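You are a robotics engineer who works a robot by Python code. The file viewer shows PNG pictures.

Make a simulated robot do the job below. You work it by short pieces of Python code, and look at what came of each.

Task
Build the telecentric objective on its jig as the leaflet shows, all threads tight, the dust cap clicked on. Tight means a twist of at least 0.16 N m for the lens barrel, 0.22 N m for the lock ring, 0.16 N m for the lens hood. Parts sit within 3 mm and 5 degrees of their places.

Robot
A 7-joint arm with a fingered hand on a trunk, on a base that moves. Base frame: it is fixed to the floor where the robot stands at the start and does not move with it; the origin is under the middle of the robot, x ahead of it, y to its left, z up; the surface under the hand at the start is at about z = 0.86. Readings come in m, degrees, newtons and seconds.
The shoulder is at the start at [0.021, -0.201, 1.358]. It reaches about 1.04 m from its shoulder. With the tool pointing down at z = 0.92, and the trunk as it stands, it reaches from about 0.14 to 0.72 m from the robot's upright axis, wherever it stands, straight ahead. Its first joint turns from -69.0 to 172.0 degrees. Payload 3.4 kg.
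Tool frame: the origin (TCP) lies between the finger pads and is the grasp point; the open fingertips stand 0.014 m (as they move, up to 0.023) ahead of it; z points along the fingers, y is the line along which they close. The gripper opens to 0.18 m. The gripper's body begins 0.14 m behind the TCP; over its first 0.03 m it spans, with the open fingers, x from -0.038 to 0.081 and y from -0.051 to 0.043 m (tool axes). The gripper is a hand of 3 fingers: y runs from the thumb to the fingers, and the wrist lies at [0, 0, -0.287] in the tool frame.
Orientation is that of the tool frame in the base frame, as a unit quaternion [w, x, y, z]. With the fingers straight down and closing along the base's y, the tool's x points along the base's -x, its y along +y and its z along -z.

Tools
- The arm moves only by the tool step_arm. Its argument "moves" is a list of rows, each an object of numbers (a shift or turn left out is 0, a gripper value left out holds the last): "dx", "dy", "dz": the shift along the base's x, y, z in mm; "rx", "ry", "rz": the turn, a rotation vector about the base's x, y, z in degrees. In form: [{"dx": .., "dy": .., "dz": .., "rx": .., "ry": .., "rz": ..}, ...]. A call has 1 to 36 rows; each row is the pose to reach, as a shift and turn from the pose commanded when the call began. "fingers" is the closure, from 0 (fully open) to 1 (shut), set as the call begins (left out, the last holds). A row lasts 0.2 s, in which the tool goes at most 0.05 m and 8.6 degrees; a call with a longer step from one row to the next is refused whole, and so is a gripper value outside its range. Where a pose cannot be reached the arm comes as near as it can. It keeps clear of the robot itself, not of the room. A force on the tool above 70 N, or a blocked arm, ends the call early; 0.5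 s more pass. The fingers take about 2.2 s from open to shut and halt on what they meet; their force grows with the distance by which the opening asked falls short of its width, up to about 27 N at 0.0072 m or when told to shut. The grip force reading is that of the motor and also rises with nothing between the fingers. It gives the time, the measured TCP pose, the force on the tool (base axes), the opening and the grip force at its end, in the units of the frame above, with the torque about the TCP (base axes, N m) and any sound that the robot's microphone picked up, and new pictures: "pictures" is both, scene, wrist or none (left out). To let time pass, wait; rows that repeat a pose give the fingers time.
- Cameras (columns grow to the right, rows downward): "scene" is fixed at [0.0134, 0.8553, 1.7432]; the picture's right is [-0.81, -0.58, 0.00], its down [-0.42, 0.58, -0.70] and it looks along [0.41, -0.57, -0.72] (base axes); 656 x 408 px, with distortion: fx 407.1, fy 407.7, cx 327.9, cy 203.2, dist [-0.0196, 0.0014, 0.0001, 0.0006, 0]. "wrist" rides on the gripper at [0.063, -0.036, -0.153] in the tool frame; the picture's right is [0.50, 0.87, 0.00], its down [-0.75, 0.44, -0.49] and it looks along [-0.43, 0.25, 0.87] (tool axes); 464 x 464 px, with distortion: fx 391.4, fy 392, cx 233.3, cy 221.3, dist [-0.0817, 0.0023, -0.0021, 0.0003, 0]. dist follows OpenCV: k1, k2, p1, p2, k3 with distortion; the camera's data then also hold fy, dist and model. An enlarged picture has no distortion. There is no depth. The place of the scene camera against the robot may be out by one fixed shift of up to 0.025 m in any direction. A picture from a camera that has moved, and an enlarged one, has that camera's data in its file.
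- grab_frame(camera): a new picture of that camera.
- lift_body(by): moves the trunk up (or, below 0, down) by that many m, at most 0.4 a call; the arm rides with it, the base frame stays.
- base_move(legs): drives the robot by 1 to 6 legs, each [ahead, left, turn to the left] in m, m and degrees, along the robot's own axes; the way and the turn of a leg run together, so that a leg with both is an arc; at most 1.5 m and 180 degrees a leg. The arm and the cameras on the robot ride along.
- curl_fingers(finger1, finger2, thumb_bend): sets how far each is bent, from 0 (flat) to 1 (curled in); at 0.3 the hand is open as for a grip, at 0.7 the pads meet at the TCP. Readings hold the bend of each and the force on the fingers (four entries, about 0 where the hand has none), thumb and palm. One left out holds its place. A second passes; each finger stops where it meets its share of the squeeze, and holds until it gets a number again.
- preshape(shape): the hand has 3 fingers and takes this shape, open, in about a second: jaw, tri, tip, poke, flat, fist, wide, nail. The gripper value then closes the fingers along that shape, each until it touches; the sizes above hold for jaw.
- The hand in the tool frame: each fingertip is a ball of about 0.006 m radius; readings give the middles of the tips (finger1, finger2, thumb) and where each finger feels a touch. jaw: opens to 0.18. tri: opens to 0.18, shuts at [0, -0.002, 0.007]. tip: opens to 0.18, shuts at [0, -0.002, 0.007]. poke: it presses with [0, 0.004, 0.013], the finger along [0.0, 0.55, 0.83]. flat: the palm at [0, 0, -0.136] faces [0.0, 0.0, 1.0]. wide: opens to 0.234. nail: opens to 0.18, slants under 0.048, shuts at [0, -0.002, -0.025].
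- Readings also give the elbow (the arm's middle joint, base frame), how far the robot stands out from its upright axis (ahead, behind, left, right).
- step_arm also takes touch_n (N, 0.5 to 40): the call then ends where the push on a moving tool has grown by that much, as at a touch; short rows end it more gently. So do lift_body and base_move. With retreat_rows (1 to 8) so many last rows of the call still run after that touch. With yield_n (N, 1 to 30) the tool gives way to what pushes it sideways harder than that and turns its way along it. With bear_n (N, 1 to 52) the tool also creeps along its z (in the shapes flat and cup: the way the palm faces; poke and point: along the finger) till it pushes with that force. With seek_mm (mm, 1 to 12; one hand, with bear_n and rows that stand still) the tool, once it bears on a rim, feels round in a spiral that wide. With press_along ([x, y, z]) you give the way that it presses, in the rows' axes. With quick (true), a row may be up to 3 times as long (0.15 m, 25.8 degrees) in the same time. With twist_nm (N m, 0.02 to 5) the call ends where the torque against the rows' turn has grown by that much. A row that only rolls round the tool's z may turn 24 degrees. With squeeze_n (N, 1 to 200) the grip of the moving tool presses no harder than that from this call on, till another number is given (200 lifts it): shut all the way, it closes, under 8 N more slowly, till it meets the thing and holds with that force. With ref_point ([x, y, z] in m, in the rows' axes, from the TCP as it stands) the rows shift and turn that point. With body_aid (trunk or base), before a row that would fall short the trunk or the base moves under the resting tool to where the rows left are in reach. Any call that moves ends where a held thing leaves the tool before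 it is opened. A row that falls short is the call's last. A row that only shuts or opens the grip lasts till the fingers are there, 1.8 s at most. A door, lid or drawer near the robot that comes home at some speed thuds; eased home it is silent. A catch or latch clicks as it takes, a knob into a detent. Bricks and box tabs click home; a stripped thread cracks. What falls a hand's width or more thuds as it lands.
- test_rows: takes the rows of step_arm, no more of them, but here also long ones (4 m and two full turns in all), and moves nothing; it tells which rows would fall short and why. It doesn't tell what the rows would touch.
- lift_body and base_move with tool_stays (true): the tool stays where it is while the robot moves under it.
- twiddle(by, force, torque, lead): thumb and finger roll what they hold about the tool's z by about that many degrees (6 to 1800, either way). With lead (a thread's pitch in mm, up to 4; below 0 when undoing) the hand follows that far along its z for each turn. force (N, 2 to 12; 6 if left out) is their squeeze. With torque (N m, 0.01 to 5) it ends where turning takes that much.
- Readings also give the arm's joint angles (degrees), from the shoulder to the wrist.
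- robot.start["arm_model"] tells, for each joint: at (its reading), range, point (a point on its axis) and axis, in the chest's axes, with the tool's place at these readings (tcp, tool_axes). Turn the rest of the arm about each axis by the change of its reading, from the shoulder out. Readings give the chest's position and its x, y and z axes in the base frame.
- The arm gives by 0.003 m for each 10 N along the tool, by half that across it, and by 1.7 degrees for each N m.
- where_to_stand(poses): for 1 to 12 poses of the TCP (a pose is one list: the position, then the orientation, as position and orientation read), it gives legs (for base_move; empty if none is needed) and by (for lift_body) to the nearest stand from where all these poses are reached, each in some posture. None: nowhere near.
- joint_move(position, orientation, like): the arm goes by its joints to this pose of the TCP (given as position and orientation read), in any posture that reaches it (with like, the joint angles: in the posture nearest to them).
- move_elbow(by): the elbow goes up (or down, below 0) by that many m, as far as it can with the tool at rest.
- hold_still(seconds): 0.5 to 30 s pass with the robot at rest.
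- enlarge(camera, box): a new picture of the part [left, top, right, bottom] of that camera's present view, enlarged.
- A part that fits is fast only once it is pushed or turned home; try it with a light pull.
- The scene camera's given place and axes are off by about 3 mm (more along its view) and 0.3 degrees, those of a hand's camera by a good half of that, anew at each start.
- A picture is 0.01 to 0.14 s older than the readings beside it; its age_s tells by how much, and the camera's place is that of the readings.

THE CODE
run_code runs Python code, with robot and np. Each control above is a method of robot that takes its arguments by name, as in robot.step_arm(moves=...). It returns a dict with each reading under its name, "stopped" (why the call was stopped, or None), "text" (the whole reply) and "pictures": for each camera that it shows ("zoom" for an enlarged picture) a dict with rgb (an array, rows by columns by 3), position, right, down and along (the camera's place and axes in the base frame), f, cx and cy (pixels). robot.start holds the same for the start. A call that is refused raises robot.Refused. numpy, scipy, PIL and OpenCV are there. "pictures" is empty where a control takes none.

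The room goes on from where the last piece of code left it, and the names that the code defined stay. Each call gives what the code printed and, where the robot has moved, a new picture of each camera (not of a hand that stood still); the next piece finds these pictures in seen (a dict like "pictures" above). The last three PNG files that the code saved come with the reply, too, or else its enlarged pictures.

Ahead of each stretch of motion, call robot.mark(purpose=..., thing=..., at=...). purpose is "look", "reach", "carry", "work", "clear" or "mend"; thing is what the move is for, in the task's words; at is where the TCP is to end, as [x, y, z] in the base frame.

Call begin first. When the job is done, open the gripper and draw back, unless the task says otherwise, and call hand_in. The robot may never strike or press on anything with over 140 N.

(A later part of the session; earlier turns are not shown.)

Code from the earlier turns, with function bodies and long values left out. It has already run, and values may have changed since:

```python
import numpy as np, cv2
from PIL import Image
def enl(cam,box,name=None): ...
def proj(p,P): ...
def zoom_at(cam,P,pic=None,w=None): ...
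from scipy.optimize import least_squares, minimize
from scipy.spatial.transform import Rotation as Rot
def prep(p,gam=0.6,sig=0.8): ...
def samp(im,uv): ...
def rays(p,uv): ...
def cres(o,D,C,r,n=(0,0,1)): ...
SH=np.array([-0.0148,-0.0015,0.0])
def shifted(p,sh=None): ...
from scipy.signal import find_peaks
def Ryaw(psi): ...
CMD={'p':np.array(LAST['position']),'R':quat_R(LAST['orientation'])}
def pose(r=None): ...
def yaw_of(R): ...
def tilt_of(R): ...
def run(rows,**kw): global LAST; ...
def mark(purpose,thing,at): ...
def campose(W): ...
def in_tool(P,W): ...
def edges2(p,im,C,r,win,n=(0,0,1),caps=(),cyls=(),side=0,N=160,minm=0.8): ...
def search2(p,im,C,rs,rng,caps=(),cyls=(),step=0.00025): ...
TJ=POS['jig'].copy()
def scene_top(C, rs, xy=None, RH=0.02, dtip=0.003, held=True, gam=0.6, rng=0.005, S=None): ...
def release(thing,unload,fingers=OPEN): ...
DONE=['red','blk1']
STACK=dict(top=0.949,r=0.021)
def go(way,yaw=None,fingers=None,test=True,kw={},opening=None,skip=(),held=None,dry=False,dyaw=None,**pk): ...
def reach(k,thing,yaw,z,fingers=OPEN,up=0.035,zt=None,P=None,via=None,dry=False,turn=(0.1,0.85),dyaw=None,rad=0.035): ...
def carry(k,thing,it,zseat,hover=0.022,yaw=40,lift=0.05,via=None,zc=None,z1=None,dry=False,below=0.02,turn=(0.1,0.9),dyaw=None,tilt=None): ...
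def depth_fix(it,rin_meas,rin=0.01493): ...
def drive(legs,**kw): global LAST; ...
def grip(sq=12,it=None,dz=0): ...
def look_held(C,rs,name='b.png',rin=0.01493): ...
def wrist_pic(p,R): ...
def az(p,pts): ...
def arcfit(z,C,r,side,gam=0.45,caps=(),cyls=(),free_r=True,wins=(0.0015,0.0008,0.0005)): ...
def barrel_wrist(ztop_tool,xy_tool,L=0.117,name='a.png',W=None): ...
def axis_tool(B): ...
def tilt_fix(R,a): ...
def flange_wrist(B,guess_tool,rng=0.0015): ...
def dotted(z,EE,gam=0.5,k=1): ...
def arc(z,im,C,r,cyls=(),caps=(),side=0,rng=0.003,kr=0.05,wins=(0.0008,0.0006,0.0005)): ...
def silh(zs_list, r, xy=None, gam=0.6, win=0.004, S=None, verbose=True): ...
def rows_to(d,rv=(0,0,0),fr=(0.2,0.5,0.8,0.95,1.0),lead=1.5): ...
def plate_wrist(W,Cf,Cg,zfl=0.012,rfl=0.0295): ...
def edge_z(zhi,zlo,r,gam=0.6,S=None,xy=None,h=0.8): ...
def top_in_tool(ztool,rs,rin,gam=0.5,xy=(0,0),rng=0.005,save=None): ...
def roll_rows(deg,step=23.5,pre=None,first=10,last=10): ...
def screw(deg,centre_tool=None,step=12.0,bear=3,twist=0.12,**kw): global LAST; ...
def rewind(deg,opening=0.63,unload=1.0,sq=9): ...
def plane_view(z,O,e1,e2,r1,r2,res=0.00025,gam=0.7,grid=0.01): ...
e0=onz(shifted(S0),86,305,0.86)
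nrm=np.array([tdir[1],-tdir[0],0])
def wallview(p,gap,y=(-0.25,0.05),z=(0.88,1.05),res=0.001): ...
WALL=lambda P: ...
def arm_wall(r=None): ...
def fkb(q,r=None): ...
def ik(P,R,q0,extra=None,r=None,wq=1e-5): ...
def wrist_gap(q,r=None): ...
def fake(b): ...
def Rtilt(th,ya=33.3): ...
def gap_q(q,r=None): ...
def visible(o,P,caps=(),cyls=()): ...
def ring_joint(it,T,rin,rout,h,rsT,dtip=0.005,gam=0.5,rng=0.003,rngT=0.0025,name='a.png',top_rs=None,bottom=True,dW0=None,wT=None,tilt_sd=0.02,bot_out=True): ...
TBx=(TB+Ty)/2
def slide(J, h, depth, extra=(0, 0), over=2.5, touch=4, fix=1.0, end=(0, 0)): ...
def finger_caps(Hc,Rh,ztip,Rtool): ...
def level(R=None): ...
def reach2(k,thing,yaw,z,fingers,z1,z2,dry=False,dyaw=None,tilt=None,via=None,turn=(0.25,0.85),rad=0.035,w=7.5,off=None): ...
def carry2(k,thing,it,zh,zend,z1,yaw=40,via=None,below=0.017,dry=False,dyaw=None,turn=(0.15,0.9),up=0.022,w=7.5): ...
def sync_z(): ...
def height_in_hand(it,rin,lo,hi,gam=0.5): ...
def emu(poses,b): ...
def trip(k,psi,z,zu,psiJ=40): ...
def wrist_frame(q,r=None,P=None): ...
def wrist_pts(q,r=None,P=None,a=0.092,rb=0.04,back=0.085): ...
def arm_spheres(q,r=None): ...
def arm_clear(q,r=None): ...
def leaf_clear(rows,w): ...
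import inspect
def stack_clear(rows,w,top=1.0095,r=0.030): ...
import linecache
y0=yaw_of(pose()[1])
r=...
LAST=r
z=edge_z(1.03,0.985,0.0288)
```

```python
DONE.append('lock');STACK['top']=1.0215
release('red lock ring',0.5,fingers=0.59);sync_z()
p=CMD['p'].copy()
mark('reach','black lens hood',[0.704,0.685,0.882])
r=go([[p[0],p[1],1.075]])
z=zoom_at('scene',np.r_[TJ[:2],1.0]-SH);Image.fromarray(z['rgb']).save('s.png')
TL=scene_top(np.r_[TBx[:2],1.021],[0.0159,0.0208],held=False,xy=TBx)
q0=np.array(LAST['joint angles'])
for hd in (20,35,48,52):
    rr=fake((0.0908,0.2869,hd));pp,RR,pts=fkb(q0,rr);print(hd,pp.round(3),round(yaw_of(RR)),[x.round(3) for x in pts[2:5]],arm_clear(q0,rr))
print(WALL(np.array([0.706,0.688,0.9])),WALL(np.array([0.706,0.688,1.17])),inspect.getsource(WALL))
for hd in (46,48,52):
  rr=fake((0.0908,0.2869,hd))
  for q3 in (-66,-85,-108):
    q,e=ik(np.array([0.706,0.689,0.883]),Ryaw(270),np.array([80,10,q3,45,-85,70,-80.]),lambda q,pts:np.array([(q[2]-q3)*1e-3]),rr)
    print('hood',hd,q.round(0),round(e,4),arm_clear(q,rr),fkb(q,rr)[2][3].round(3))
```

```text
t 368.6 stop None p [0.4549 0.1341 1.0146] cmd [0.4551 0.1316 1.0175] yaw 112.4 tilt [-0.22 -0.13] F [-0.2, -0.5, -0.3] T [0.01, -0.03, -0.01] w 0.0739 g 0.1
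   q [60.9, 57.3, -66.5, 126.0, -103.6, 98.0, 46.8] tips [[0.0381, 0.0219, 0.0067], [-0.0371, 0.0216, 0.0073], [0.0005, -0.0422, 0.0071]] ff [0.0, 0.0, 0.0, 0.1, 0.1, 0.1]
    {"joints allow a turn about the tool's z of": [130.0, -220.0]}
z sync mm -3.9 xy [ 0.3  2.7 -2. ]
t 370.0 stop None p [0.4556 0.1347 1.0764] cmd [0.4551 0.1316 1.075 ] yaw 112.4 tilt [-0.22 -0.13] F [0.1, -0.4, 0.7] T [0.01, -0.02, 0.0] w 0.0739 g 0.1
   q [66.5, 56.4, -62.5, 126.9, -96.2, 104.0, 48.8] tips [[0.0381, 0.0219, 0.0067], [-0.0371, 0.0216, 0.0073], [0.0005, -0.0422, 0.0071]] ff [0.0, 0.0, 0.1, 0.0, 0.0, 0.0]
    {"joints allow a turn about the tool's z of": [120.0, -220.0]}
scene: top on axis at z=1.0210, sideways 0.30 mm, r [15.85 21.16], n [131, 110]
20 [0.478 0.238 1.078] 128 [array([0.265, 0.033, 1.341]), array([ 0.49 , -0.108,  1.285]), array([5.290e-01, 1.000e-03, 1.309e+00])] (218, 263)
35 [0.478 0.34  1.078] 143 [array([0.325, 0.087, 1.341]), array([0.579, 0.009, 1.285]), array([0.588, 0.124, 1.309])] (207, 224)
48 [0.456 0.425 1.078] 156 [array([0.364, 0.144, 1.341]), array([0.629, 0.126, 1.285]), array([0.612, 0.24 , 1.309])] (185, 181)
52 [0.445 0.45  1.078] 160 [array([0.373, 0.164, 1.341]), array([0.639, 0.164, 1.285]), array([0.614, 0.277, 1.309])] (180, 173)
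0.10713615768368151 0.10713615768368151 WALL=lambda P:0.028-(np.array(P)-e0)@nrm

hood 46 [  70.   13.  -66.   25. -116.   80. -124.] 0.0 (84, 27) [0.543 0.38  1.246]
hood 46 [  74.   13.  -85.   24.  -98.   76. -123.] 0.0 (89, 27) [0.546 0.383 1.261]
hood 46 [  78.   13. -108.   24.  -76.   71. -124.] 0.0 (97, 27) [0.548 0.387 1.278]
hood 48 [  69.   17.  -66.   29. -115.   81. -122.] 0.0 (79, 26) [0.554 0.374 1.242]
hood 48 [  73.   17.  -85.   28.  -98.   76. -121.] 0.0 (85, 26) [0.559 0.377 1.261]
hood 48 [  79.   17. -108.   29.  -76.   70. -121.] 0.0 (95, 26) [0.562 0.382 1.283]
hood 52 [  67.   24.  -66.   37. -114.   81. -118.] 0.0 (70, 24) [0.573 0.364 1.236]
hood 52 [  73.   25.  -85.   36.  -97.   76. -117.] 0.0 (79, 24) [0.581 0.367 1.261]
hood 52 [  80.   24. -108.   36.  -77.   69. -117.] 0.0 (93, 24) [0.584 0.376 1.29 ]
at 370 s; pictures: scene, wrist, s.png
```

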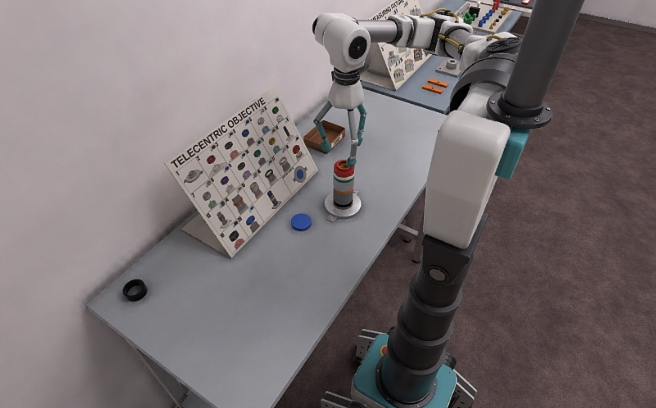

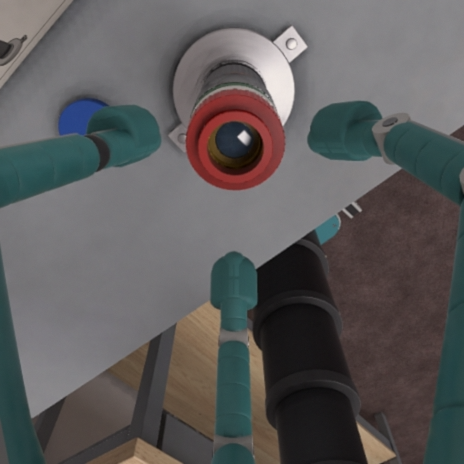

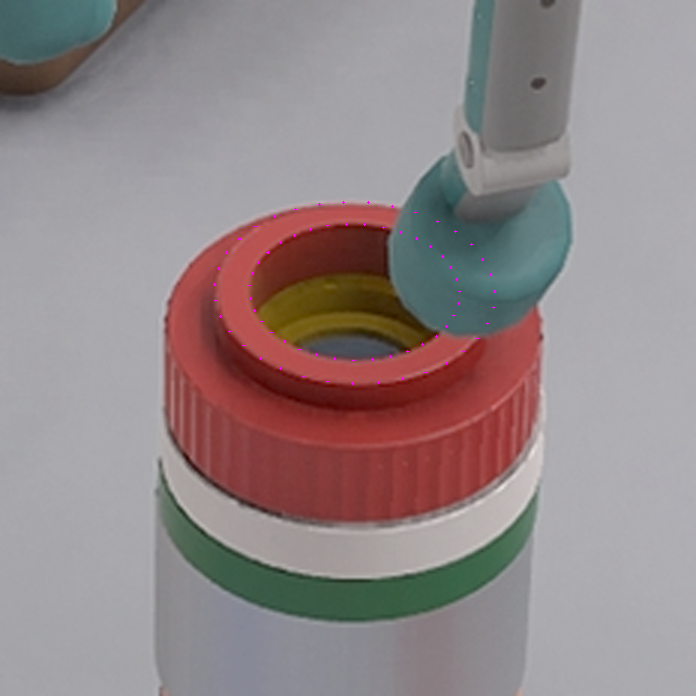

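```python
bnow=np.array(LAST['robot x, y, heading'])
res=emu([([0.52,0.53,1.06],190),([0.62,0.64,1.01],240),([0.703,0.685,0.95],270),([0.703,0.685,0.878],270),([0.62,0.64,1.01],290),([0.452,0.43,1.075],324)],(0.0908,0.2869,49));print(res)
assert res=='ok'
r=drive([[0,0,44]])
print(r['text'][:200])
```

```text
ok
base [0.0908 0.2869 4.9   ] -> [ 0.0895  0.2874 48.6   ] [0.463, 0.288, 0.261, 0.59]
t 372.5 stop None p [0.4599 0.4287 1.0765] cmd [0.4602 0.4268 1.075 ] yaw 156.2 tilt [-0.05 -0.22] F [-0.4, 0.7, 0.0] T [0.04, 0.01, -0.01] w 0.0739 g 0.2
   q [66.4, 56.5, -62.5, 126.9, -96.1, 104.0, 48.7] tips [[0.0381, 0.0219, 0.0067], [-0.0371, 0.0216, 0.0073], [0.0005, -0.0422, 0.0071]] ff [0.0, 0.0, 0.1, 0.0, 0.0, 0.0]
t: 372.5
position: [0.4599, 0.4287, 1.0765]
orientation: [0.002, 0.979, -0.206, 0.0]
wrist_force: [-0.4, 0.7, 0.0]
torque: [0.04, 0.01, -0.01]
gripper_width: 0.0739
grasp_force: 0.2
shape: jaw
bend: [
at 373 s; pictures: scene, wrist
```

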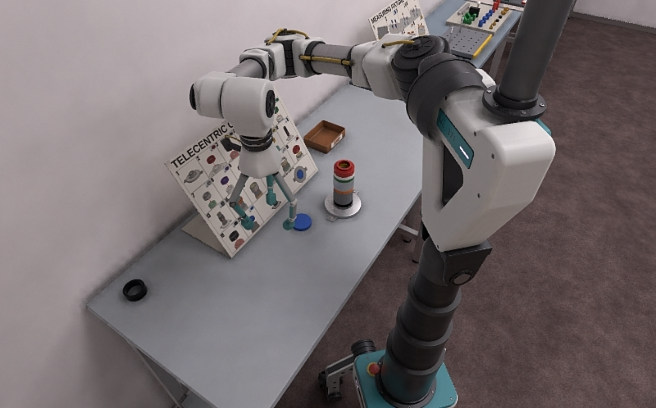

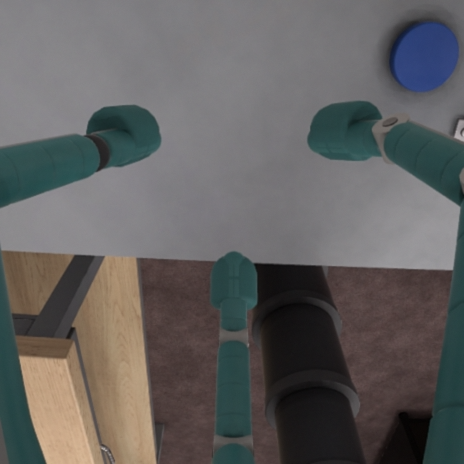

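```python
S=robot.grab_frame(camera='scene')['pictures']['scene']
z=zoom_at('scene',np.array([0.707,0.688,0.872])-SH,S,60);Image.fromarray((255*(z['rgb']/255)**0.5).astype(np.uint8)).save('s.png')
z2=enl('scene',[0,230,286,408]);Image.fromarray((255*(z2['rgb']/255)**0.9).astype(np.uint8)).save('a.png')
def arm_path(rows):
    q=np.array(LAST['joint angles']);out=[]
    for a in rows:
        P=CMD['p']+np.array([a['dx'],a['dy'],a['dz']])/1000+[0.001,0.002,0.001];R=Rot.from_rotvec([a['rx'],a['ry'],a['rz']],degrees=True)*CMD['R']
        q,e=ik(P,R,q);out.append((arm_clear(q),P,q.copy(),e))
    return out
way=[[0.53,0.55,1.065],[0.63,0.655,0.99],[0.685,0.683,0.935]]
rows=go(way,dyaw=270-yaw_of(CMD['R']),dry=True,opening=0.074,skip=('hood',),turn=(0.05,0.9))
for c,P,q,e in arm_path(rows)[::2]: print(c,P.round(3),q.round(0),round(e,4))
print(leaf_clear(rows,0.074))
```

```text
clear mm [(98, 'leaflet'), (209, 'cap'), (217, 'stack')] rows 22
(183, 178) [0.464 0.433 1.076] [ 66.  57. -62. 125. -96. 103.  47.] 0.0
(178, 173) [0.479 0.46  1.074] [ 67.  54. -63. 120. -98. 103.  39.] 0.0
(173, 168) [0.499 0.496 1.071] [ 69.  50. -65. 112. -99. 103.  21.] 0.0
(171, 164) [0.52  0.531 1.066] [  71.   47.  -66.  105. -101.  102.    2.] 0.0
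(167, 161) [0.544 0.564 1.055] [  72.   43.  -68.   97. -102.  101.  -17.] 0.0
(162, 159) [0.569 0.592 1.038] [  73.   40.  -70.   89. -104.   98.  -36.] 0.0
(158, 133) [0.594 0.619 1.018] [  73.   37.  -72.   80. -105.   95.  -56.] 0.0
(145, 106) [0.62  0.644 0.998] [  74.   33.  -73.   70. -106.   92.  -76.] 0.0
(128, 79) [0.648 0.664 0.974] [  74.   30.  -74.   60. -106.   89.  -96.] 0.0
(113, 56) [0.672 0.678 0.95 ] [  73.   26.  -75.   50. -107.   86. -109.] 0.0
(106, 44) [0.685 0.684 0.937] [  73.   24.  -75.   45. -107.   84. -112.] 0.0
{'f0': 109, 'f1': 102, 'f2': 180, 'body': 160, 'cam': 192}
at 373 s; pictures: scene, wrist, s.png, a.png
```

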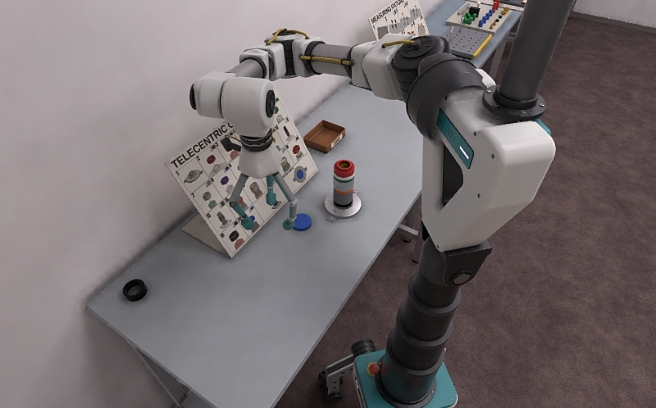

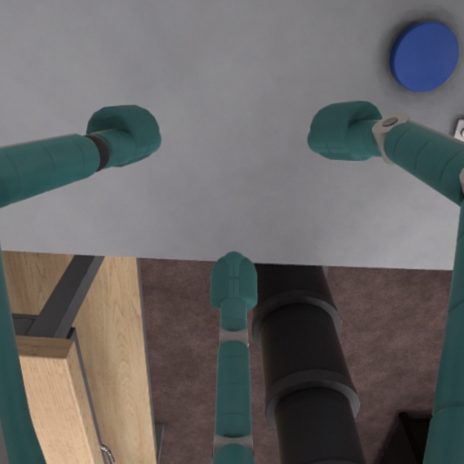

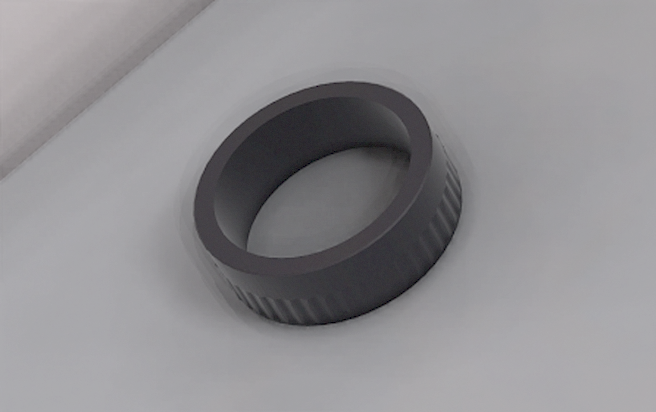

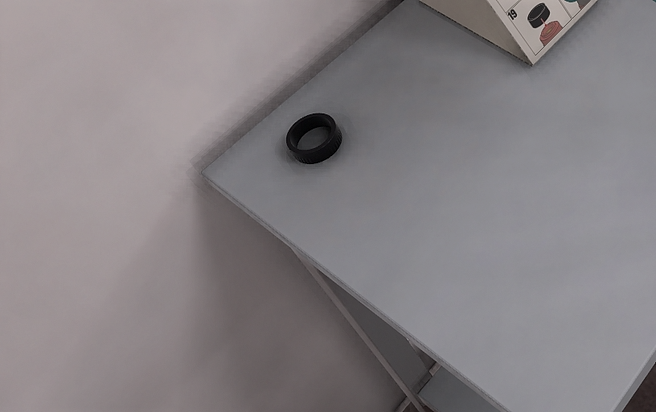

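```python
r=go(way,dyaw=270-yaw_of(CMD['R']),opening=0.074,skip=('hood',),turn=(0.05,0.9),tilt=level())
q=np.array(LAST['joint angles']);print(arm_clear(q))
W=robot.grab_frame(camera='wrist')['pictures']['wrist'];pc,Rc=campose(W);print(pc,tilt_of(Rc))
Ht=np.array([0.705,0.687,0.880]);zt=in_tool(Ht,W);print(zt)
ith=top_in_tool(zt[2],[0.0215,0.026],0.0215,xy=zt[:2],gam=0.4,save='a.png',rng=0.006)
print(pc+Rc.apply(ith))
z=enl('scene',[40,120,260,257]);Image.fromarray(z['rgb']).save('s.png')
```

```text
clear mm [(98, 'leaflet'), (209, 'cap'), (217, 'stack')] rows 22
t 377.3 stop None p [0.6836 0.6853 0.9357] cmd [0.685 0.683 0.935] yaw -89.5 tilt [0.16 0.49] F [-0.3, -0.1, 0.3] T [-0.05, 0.0, -0.01] w 0.0739 g 0.1
   q [72.8, 25.0, -74.7, 47.4, -107.0, 84.5, -111.2] tips [[0.0381, 0.0219, 0.0067], [-0.0371, 0.0216, 0.0073], [0.0005, -0.0422, 0.0071]] ff [0.1, 0.1, 0.1, 0.0, 0.1, 0.1]
    {"joints allow a turn about the tool's z of": [290.0, -60.0]}
(107, 50)
[0.68499767 0.68408665 0.9368034 ] [0.0566346  0.39937711]
[0.00234379 0.01996729 0.05684207]
top in tool [-0.0002  0.0212  0.0563] [21.5 26. ] [158, 159]
[0.70626252 0.68442597 0.88055881]
at 377 s; pictures: scene, wrist, a.png, s.png
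```

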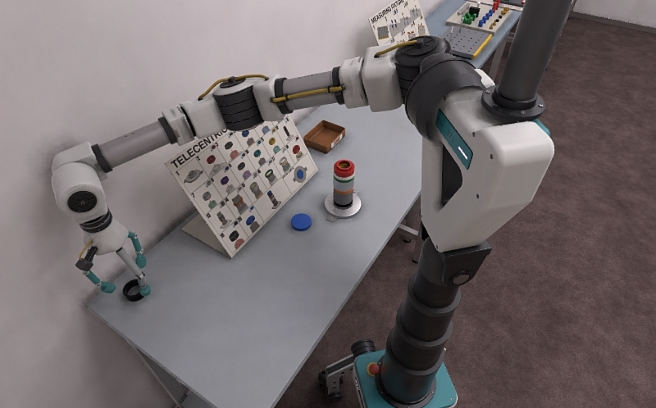

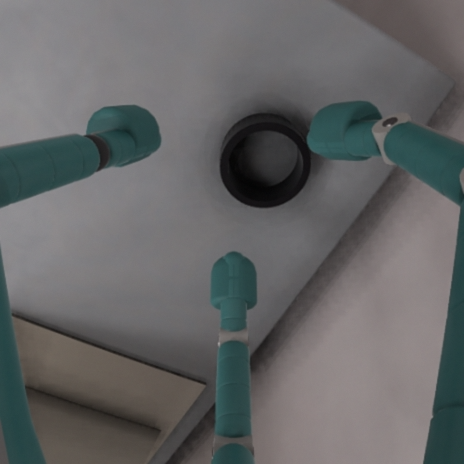

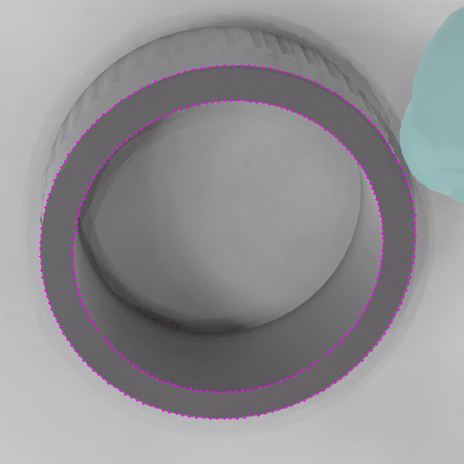

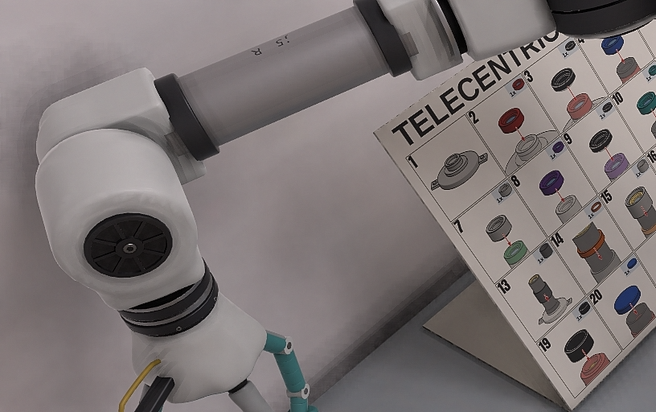

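```python
print(e0,nrm)
zw=enl('wrist',[232,180,464,412]);zw2=enl('wrist',[232,232,464,464])
zs=shifted(enl('scene',[60,150,260,274]))
S_=shifted(S)
from scipy.ndimage import gaussian_filter
tv=np.array([-nrm[1],nrm[0],0]);tv*=np.sign(tv[1])
def wall_img(pic,g,ys=np.arange(0.45,0.80,0.001),zs_=np.arange(1.10,0.80,-0.001)):
    Y,Z=np.meshgrid(ys,zs_);b=e0+nrm*g;P=b+tv*((Y.reshape(-1,1)-b[1])/tv[1]);P[:,2]=Z.ravel()
    uv=proj(pic,P);H,Wd=pic['rgb'].shape[:2];ok=(uv[:,0]>1)&(uv[:,0]<Wd-2)&(uv[:,1]>1)&(uv[:,1]<H-2)&((P-pic['position'])@pic['along']>0.02)
    I=samp(pic['rgb'].astype(float),np.clip(uv,0,[Wd-1.01,H-1.01]));I[~ok]=0
    return I.reshape(len(zs_),len(ys),3)
A=wall_img(W,0.028);B=wall_img(S_,0.028)
def hp(I):
    g=I.mean(2);m=(g>80).astype(float);f=lambda s:gaussian_filter(g*m,s)/np.maximum(gaussian_filter(m,s),1e-3)
    return (f(3)/np.maximum(f(18),1)-1)*m
Image.fromarray(np.vstack([np.hstack([A,B]).astype(np.uint8),np.repeat(np.clip(128+np.hstack([hp(A),hp(B)])*4000,0,255)[...,None],3,2).astype(np.uint8)])).save('a.png')
```

```text
[0.77983156 0.78252931 0.86      ] [0.99835104 0.05740382 0.        ]
at 377 s; pictures: a.png
```

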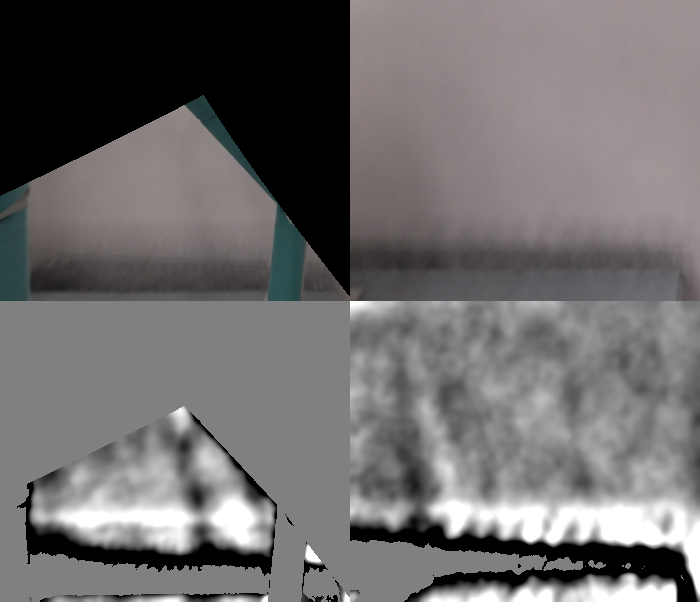

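```python
z=shifted(enl('scene',[20,110,260,259]));I=cv2.resize(z['rgb'],None,fx=2,fy=2,interpolation=cv2.INTER_CUBIC)
q=np.array(LAST['joint angles'])
for c,rr in arm_spheres(q):
    c=c+[0.003,0.003,0];u,v=proj(z,c)[0]*2;d=(c-z['position'])@z['along'];cv2.circle(I,(int(u),int(v)),int(2*z['f']*rr/d),(255,0,0),1)
Image.fromarray(I).save('a.png')
for c,rr in arm_spheres(q)[:5]+arm_spheres(q)[-4:]: print(c.round(3),rr,round(WALL(c)-rr,3))
print(wrist_frame(q))
for th in (0,1.5,2.5):
    R=Rot.from_euler('y',th,degrees=True)*Ryaw(270)
    if R.apply([0,0,-1])[0]>0: R=Rot.from_euler('y',-th,degrees=True)*Ryaw(270)
    qq,e=ik(np.array([0.704,0.6845,0.881]),R,q);print(th,qq.round(0),round(e,4),arm_clear(qq))
```

```text
[0.672 0.685 1.226] 0.042 0.099
[0.686 0.679 1.226] 0.042 0.086
[0.728 0.663 1.226] 0.036 0.05
[0.721 0.645 1.228] 0.036 0.058
[0.714 0.626 1.229] 0.036 0.067
[0.677 0.684 1.104] 0.048 0.088
[0.677 0.683 1.149] 0.032 0.104
[0.677 0.683 1.189] 0.04 0.096
[0.637 0.753 1.107] 0.025 0.148
(array([0.67672837, 0.68281862, 1.22572635]), array([ 0.93606123, -0.35170322,  0.00356595]), array([ 0.35063597,  0.93230771, -0.088137  ]))
0 [  70.   20.  -74.   33. -107.   79. -119.] 0.0 (75, 27)
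1.5 [  70.   21.  -75.   35. -108.   78. -117.] 0.0 (77, 34)
2.5 [  70.   21.  -76.   37. -109.   78. -116.] 0.0 (78, 38)
at 377 s; pictures: a.png
```

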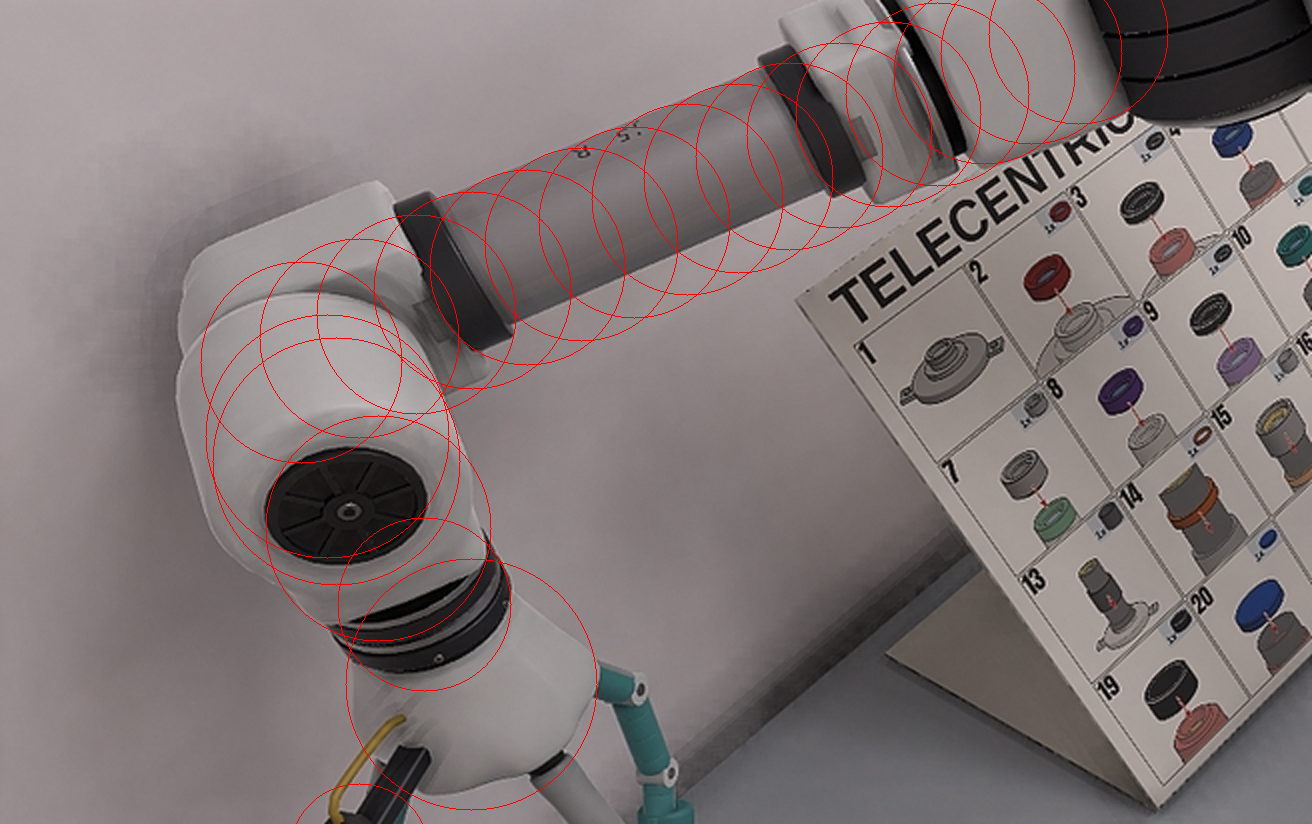

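```python
hh=height_in_hand(ith,0.0215,0.012,0.028,gam=0.4)
HP=pc+Rc.apply(ith)
tl=level();tilt=tl+np.array([0.23,-4.0])
Rt_=Rot.from_rotvec(np.r_[tilt,0],degrees=True)*Rc;print('wrist offset',Rt_.apply([0,0,-0.287]).round(4))
Pc=HP-[0,0,hh-0.012]
tcp=Pc-Rt_.apply([-0.0003,0.0018,0.010])-(pc-CMD['p']);print(tcp)
way=[[tcp[0],tcp[1],0.912],list(tcp)]
rows=go(way,tilt=tilt,turn=(0.0,0.42),rad=0.012,dry=True,v=0.014,acc=0.008)
ap=arm_path(rows);print([(c[1],P.round(3).tolist()) for c,P,q,e in ap])
assert min(c[1] for c,P,q,e in ap)>=42 and Rt_.apply([0,0,-1])[0]<0
r=go(way,tilt=tilt,turn=(0.0,0.42),rad=0.012,v=0.014,acc=0.008)
W=robot.grab_frame(camera='wrist')['pictures']['wrist'];pc,Rc=campose(W);zt=in_tool(HP,W)
ith=top_in_tool(zt[2],[0.0215,0.026],0.0215,xy=zt[:2],gam=0.4,save='a.png');HP2=pc+Rc.apply(ith)
print(HP2,'axis at pads',in_tool(HP2-[0,0,hh-0.012],W).round(4),arm_clear(np.array(LAST['joint angles'])))
```

```text
height 0.021
wrist offset [-0.0198 -0.0009  0.2863]
[0.70377793 0.6835909  0.87960843]
[(44, [0.689, 0.685, 0.932]), (45, [0.696, 0.685, 0.924]), (46, [0.702, 0.686, 0.914]), (44, [0.705, 0.686, 0.903]), (44, [0.705, 0.686, 0.892]), (45, [0.705, 0.686, 0.884]), (45, [0.705, 0.686, 0.881])]
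t 379.2 stop None p [0.7037 0.686  0.8793] cmd [0.7038 0.6836 0.8796] yaw -89.4 tilt [4.05 0.02] F [-0.2, 0.3, -1.0] T [0.0, 0.0, 0.04] w 0.0739 g 0.1
   q [70.0, 22.2, -76.6, 41.1, -110.4, 77.9, -113.2] tips [[0.0381, 0.0219, 0.0067], [-0.0371, 0.0216, 0.0073], [0.0005, -0.0422, 0.0071]] ff [0.1, 0.1, 0.0, 0.0, 0.0, 0.0]
    {"joints allow a turn about the tool's z of": [290.0, -60.0]}
top in tool [-0.0001  0.0019  0.0005] [21.5  25.99] [160, 159]
[0.70614159 0.68405268 0.88151529] axis at pads [-0.0002  0.0013  0.0095] (82, 50)
at 379 s; pictures: scene, wrist, a.png
```

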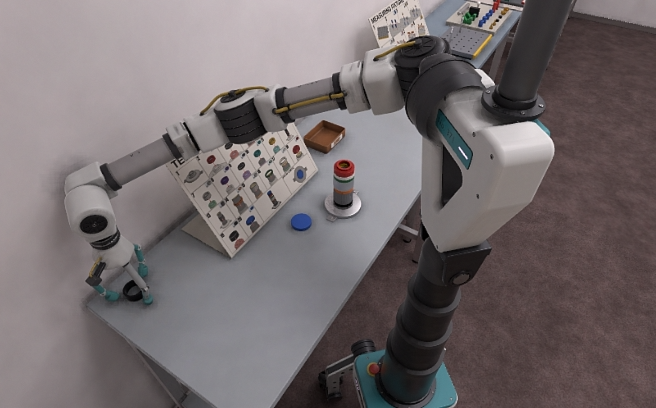

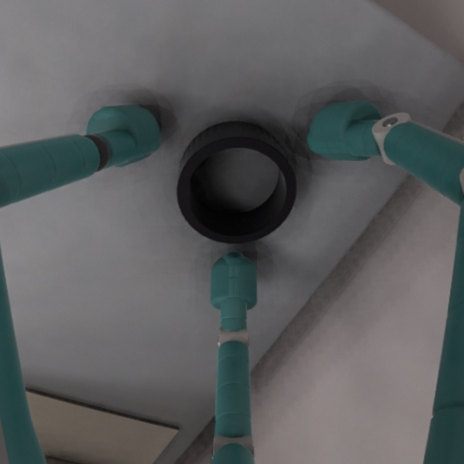

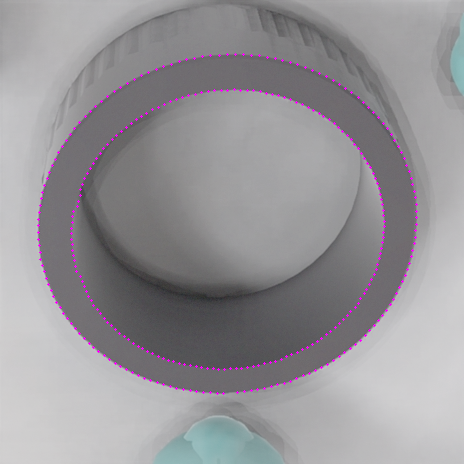

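```python
def ring_in_hand(it,rin,rout,h,gam=0.4,n0=None,save='a.png',dtip=0.009):
    W=robot.grab_frame(camera='wrist')['pictures']['wrist'];pc,Rc=campose(W);C=pc+Rc.apply(it);o=np.array(W['position'])
    z=zoom_at('wrist',C-[0,0,h*0.3],W,int(2*(rout+0.009)/((C-o)@W['along'])*391));im=prep(z,gam)
    C=search2(z,im,C,[rin,rout],0.003);x=np.r_[C,(0,0) if n0 is None else n0[:2]]
    spec=[(0,rin,0,1),(0,rout,0,1),(-h,rin,-1,0.7),(-h,rout,1,0.3)]
    for win in (0.0016,0.001,0.0007,0.0005):
        n=np.array([x[3],x[4],1.]);n/=np.linalg.norm(n);caps=finger_caps(x[:3],rout,x[2]-dtip,Rc)
        EE=[edges2(z,im,x[:3]+n*d,r_,win,n=n,side=s,caps=caps,cyls=[(x[:3],rout,x[2]-0.001,x[2],rin-0.001)] if s<0 else (),minm=0.4) for d,r_,s,w in spec];D=[rays(z,e) if len(e) else np.zeros((0,3)) for e in EE]
        def f(x):
            n=np.array([x[3],x[4],1.]);n/=np.linalg.norm(n)
            return np.concatenate([w*cres(o,dd,x[:3]+n*d,r_,n) for (d,r_,s,w),dd in zip(spec,D)])
        s_=least_squares(f,x,loss='cauchy',f_scale=0.0001,x_scale=[0.001]*3+[0.02]*2);x=s_.x
    n=np.array([x[3],x[4],1.]);n/=np.linalg.norm(n);nt=Rc.inv().apply(n);itt=in_tool(x[:3],W)
    print('top',x[:3].round(4),'tilt',np.degrees(x[3:5]).round(2),'in tool',itt.round(4),'axis in tool',np.degrees(nt[:2]).round(2),[len(e) for e in EE],'res',round(np.median(np.abs(s_.fun))*1000,3))
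    if save: Image.fromarray(dotted(z,EE,gam)).save(save)
    return dict(C=x[:3],n=n,it=itt,nt=nt,pc=pc,Rc=Rc)
H0=ring_in_hand(ith,0.0215,0.026,0.021,save=None)
r=grip(10)
H1=ring_in_hand(ith,0.0215,0.026,0.021)
```

```text
top [0.7061 0.6841 0.8815] tilt [-0.21 -0.06] in tool [-0.0001  0.0019  0.0005] axis in tool [0.12 3.63] [159, 143, 67, 41] res 0.066
t 381.0 stop None p [0.7039 0.6861 0.8791] cmd [0.7038 0.6836 0.8796] yaw -89.4 tilt [4.05 0.18] F [-0.3, -0.9, 1.3] T [0.01, 0.01, -0.02] w 0.0484 g 10.3
   q [70.0, 22.2, -76.6, 41.1, -110.4, 77.8, -113.2] tips [[0.0264, 0.0156, 0.0069], [-0.0253, 0.0142, 0.0067], [-0.0002, -0.0286, 0.0055]] ff [8.8, 9.3, 0.0, 0.1, 8.9, 0.0]
    {'mean force': [-0.09, -0.13, 0.03], 'touch': [[0.0232, 0.0141, 0.007], [-0.0219, 0.0133, 0.0065], [0.0, -0.0247, 0.006]], "joints allow a turn about the tool's z of": [290.0, -60.0]}
top [0.7061 0.6844 0.8818] tilt [0.39 0.27] in tool [0.0001 0.0017 0.    ] axis in tool [0.46 4.25] [157, 143, 61, 47] res 0.068
at 381 s; pictures: scene, wrist, a.png
```

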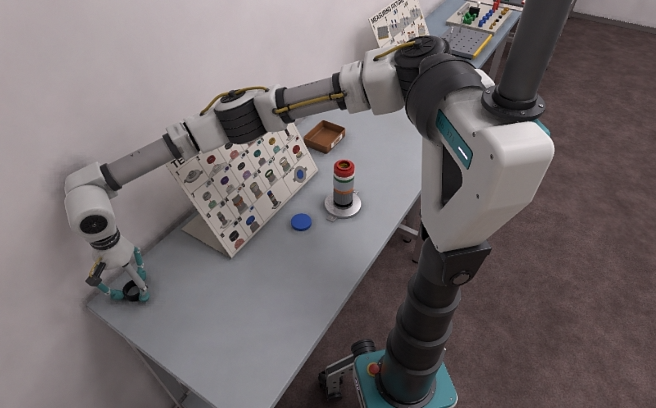

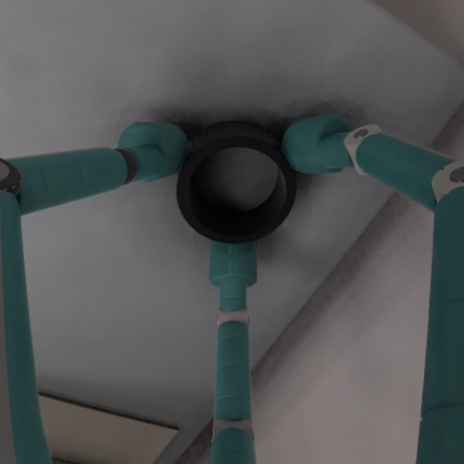

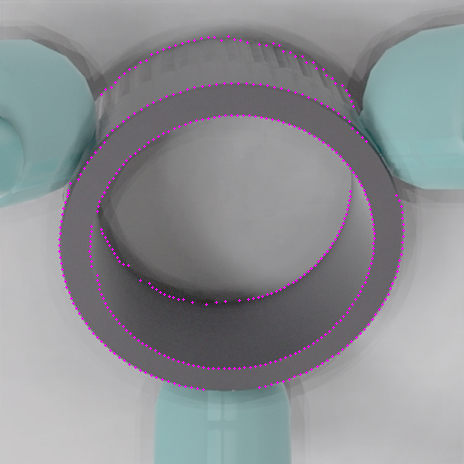

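```python
p=CMD['p'].copy();mark('carry','black lens hood',[0.4536,0.1318,1.038])
way=[[p[0]-0.002,p[1],0.925],[0.63,0.65,0.995],[0.53,0.55,1.065],[0.459,0.426,1.07]]
rows=go(way,dyaw=63,dry=True,opening=0.05,skip=('hood',),held=(0.026,0.022),turn=(0.3,0.95),rad=0.04)
ap=arm_path(rows);print([(c,P.round(3).tolist()) for c,P,q,e in ap[:10]],ap[-1][2].round(0),leaf_clear(rows,0.05))
assert min(c[1] for c,P,q,e in ap)>=42
r=go(way,dyaw=63,opening=0.05,skip=('hood',),held=(0.026,0.022),turn=(0.3,0.95),rad=0.04)
H2=ring_in_hand(H1['it'],0.0215,0.026,0.021)
q0=np.array(LAST['joint angles']);b=LAST['robot x, y, heading']
for hd in (40,30,15,5):
    rr=fake((b[0],b[1],hd));pp,RR,pts=fkb(q0,rr);print(hd,pp.round(3),round(yaw_of(RR)),pts[3].round(3),arm_clear(q0,rr))
```

```text
clear mm [(103, 'leaflet'), (212, 'cap'), (215, 'stack')] rows 17
[((84, 45), [0.704, 0.686, 0.888]), ((93, 46), [0.703, 0.685, 0.907]), ((107, 56), [0.692, 0.68, 0.934]), ((122, 76), [0.671, 0.671, 0.957]), ((138, 98), [0.648, 0.66, 0.979]), ((153, 120), [0.626, 0.645, 0.998]), ((166, 142), [0.604, 0.625, 1.015]), ((172, 157), [0.584, 0.605, 1.029]), ((179, 158), [0.563, 0.584, 1.044]), ((187, 159), [0.542, 0.562, 1.057])] [  76.   62.  -75.  130.  -97.   94. -128.] {'f0': 174, 'f1': 105, 'f2': 157, 'body': 158, 'cam': 249}
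clear mm [(103, 'leaflet'), (212, 'cap'), (215, 'stack')] rows 17
t 384.8 stop None p [0.4579 0.4286 1.0708] cmd [0.459 0.426 1.07 ] yaw -26.5 tilt [1.39 3.91] F [-0.2, -0.9, -0.2] T [0.03, 0.03, -0.02] w 0.0484 g 10.2
   q [75.6, 61.1, -74.1, 130.7, -96.5, 94.3, -127.1] tips [[0.0264, 0.0156, 0.0069], [-0.0251, 0.0144, 0.0073], [-0.0002, -0.0286, 0.0055]] ff [9.5, 9.4, 0.1, 0.1, 8.0, 0.0]
    {'touch': [[0.0231, 0.0143, 0.0076], [-0.0204, 0.0125, 0.0061], [-0.0004, -0.0247, 0.0066]], "joints allow a turn about the tool's z of": [300.0, -40.0]}
top [0.4576 0.4291 1.0724] tilt [ 0.03 -0.16] in tool [ 0.0004  0.0018 -0.0001] axis in tool [0.38 3.93] [160, 143, 72, 48] res 0.05
40 [0.47  0.372 1.073] -35 [0.602 0.03  1.322] (226, 207)
30 [0.479 0.305 1.073] -45 [ 0.549 -0.055  1.322] (255, 254)
15 [0.47  0.203 1.073] -60 [ 0.445 -0.163  1.322] (269, 298)
5 [0.45  0.138 1.073] -70 [ 0.361 -0.218  1.322] (290, 327)
at 385 s; pictures: scene, wrist, a.png
```

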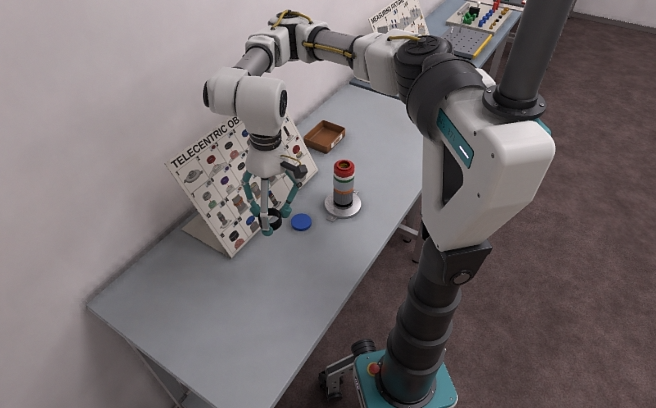

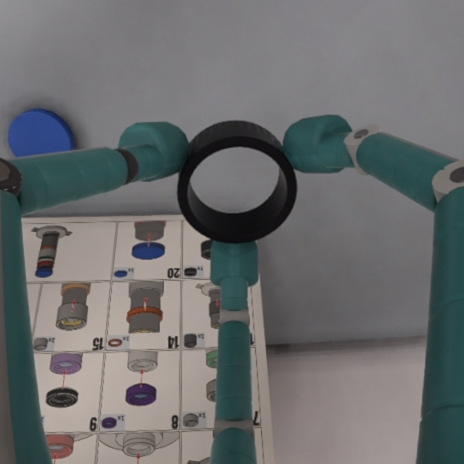

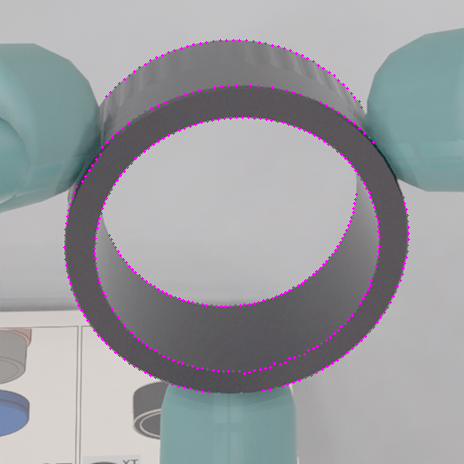

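```python
a=enl('wrist',[180,150,270,240])['rgb'];b_=enl('wrist',[185,215,275,305])['rgb'];c=enl('scene',[215,215,280,256])['rgb']
g=lambda I:(255*(I/255)**0.55).astype(np.uint8)
Image.fromarray(np.hstack([g(np.rot90(a,2)),g(np.rot90(b_,2)),np.pad(g(c),((0,464-c.shape[0]),(0,0),(0,0)))])).save('b.png')
r=drive([[0,0,-44.2]])
TLk=np.r_[TBx[:2],1.021]
J=ring_joint(H2['it'],TLk,0.0215,0.026,0.021,[0.01587,0.021],wT=[1,0.3],dtip=0.009,gam=0.45,rngT=0.004,top_rs=[0.0215,0.026])
```

```text
base [ 0.0893  0.2873 48.6   ] -> [0.0888 0.2867 4.5   ] [0.442, 0.281, 0.271, 0.602]
t 387.3 stop None p [0.4532 0.135  1.0706] cmd [0.4508 0.129  1.07  ] yaw -70.1 tilt [3.63 1.79] F [-0.2, 0.3, 0.1] T [0.03, 0.0, 0.02] w 0.0478 g 10.3
   q [75.6, 60.9, -74.1, 130.6, -96.5, 94.4, -127.0] tips [[0.0264, 0.0156, 0.0069], [-0.0251, 0.0144, 0.0073], [-0.0002, -0.0286, 0.0055]] ff [10.2, 9.6, 0.0, 0.0, 7.7, 0.0]
    {'touch': [[0.0226, 0.014, 0.0066], [-0.0217, 0.0131, 0.0067], [-0.0001, -0.0257, 0.0069]]}
top-target [-1.75  2.33 53.17] mouth-target [-1.57  2.58 32.17] tilt [-0.49 -0.66] dW [1.2 1.9 0.7] res 0.04
   r [('H', -0.021, np.float64(21.38)), ('H', -0.021, np.float64(26.02)), ('H', 0, np.float64(21.21)), ('H', 0, np.float64(25.59)), ('T', 0, np.float64(15.87)), ('T', 0, np.float64(20.85))] n [156, 131, 149, 91, 74, 90, 72, 46, 36] in tool [ 0.0008  0.0012 -0.0021] hand tilt [3.55 1.75]
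at 387 s; pictures: scene, wrist, b.png, a.png
```

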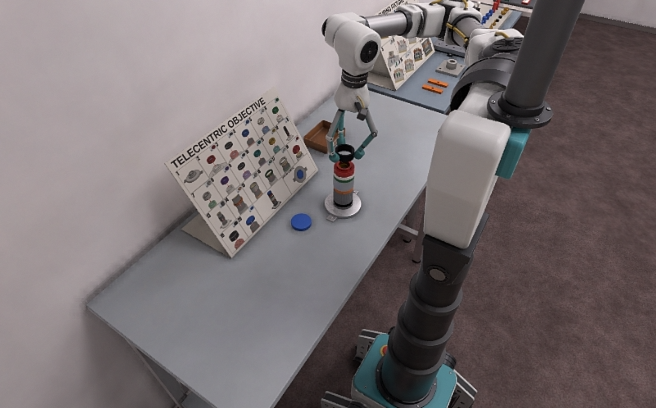

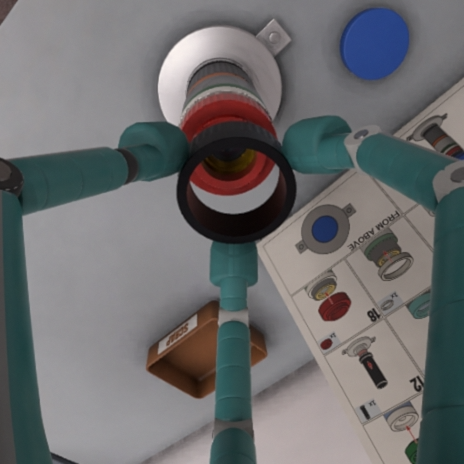

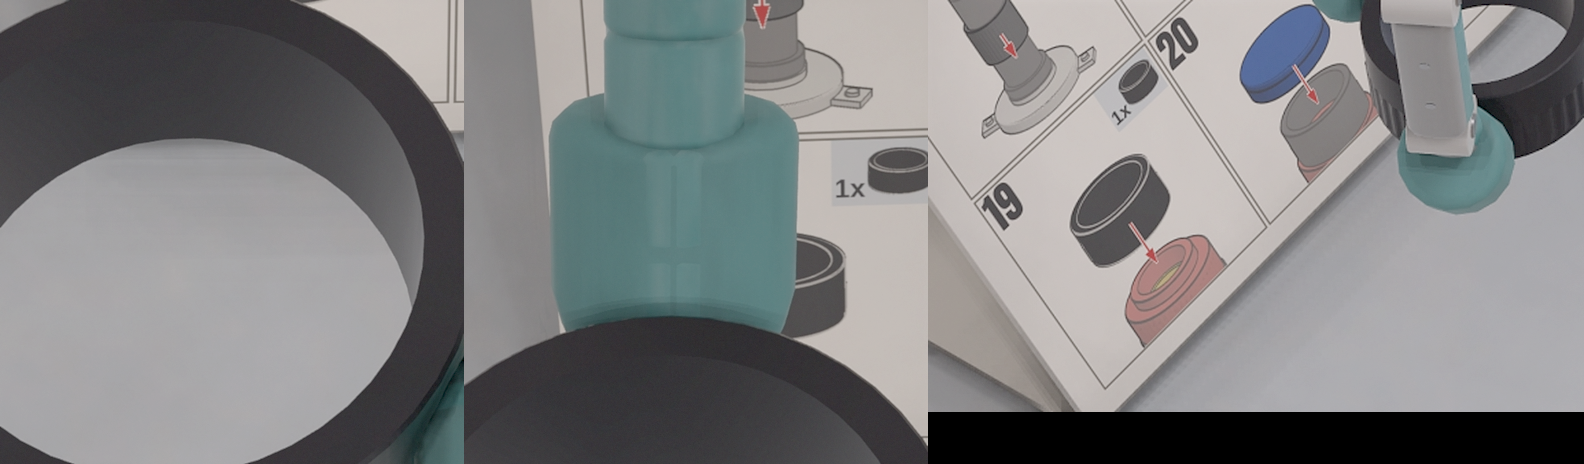

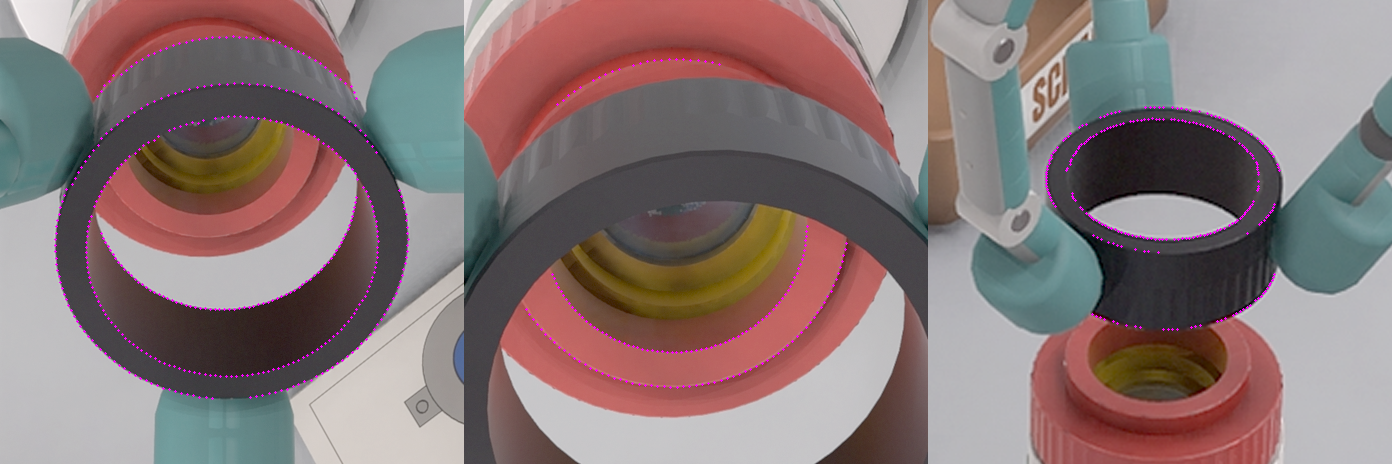

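```python
S=robot.grab_frame(camera='scene')['pictures']['scene']
Q=scene_top(J['H'],[0.0214,0.0259],RH=0.026,dtip=0.009,S=S,xy=TBx,gam=0.4)
zs=shifted(zoom_at('scene',J['H']-[0,0,0.01]-SH,S));im=prep(zs,0.45);o=np.array(zs['position']);a0=np.arctan2(o[1]-J['H'][1],o[0]-J['H'][0])
def radial(z,im,C,th,rr,prom=0.3):
    V=np.array([samp(im,proj(z,np.stack([C[0]+r_*np.cos(th),C[1]+r_*np.sin(th),np.full(len(th),C[2])],1))) for r_ in rr])
    G=np.median(np.linalg.norm(np.gradient(V,axis=0),axis=-1),axis=1);pk,_=find_peaks(G,prominence=prom);return [(round(float(rr[i]*1000),2),round(float(G[i]),1)) for i in pk]
for da in (0,90,180,270):
    print('scene top',da,radial(zs,im,J['H'],a0+np.radians(da+np.linspace(-12,12,20)),np.arange(0.019,0.029,0.00005)))
for da in (0,180):
    print('scene bottom',da,radial(zs,im,J['M'],a0+np.radians(da+np.linspace(-12,12,20)),np.arange(0.019,0.029,0.00005)))
H3=ring_in_hand(H2['it'],0.0215,0.026,0.021,save=None)
W=robot.grab_frame(camera='wrist')['pictures']['wrist'];oW=np.array(W['position']);aw=np.arctan2(oW[1]-H3['C'][1],oW[0]-H3['C'][0])
zw=zoom_at('wrist',H3['C']-[0,0,0.008],W,165);imw=prep(zw,0.45)
for da in (0,90,180,270):
    print('wrist top',da,radial(zw,imw,H3['C'],aw+np.radians(da+np.linspace(-12,12,20)),np.arange(0.019,0.029,0.00005)))
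for da in (0,180):
    print('wrist bottom',da,radial(zw,imw,H3['C']-H3['n']*0.021,aw+np.radians(da+np.linspace(-12,12,20)),np.arange(0.019,0.029,0.00005)))
print('wrist-only top-target',((H3['C']+J['dW']-TLk)*1000).round(2))
```

```text
scene: top on axis at z=1.0719, sideways 0.34 mm, r [21.12 25.7 ], n [125, 95]
scene top 0 [(21.15, 6.2), (25.7, 1.2)]
scene top 90 [(20.85, 1.1), (21.7, 1.1), (26.05, 8.8)]
scene top 180 [(20.85, 2.2), (25.3, 3.6)]
scene top 270 [(21.4, 0.7), (25.6, 7.5)]
scene bottom 0 [(26.8, 1.0)]
scene bottom 180 [(21.25, 8.2), (23.1, 1.1)]
top [0.4562 0.1357 1.0714] tilt [-0.62 -0.63] in tool [-0.      0.0017  0.    ] axis in tool [0.07 3.13] [160, 145, 72, 45] res 0.051
wrist top 0 [(20.7, 1.1), (21.45, 3.8), (25.65, 1.8), (26.1, 6.7)]
wrist top 90 [(21.05, 1.2), (21.5, 8.3), (25.9, 22.5)]
wrist top 180 [(21.55, 4.6), (25.85, 5.2), (28.3, 1.4)]
wrist top 270 [(21.1, 1.6), (21.55, 9.9), (26.05, 19.9)]
wrist bottom 0 [(26.25, 5.5), (28.4, 4.7)]
wrist bottom 180 [(21.6, 21.3)]
wrist-only top-target [-0.88  1.81 51.11]
at 387 s; pictures: s.png
```

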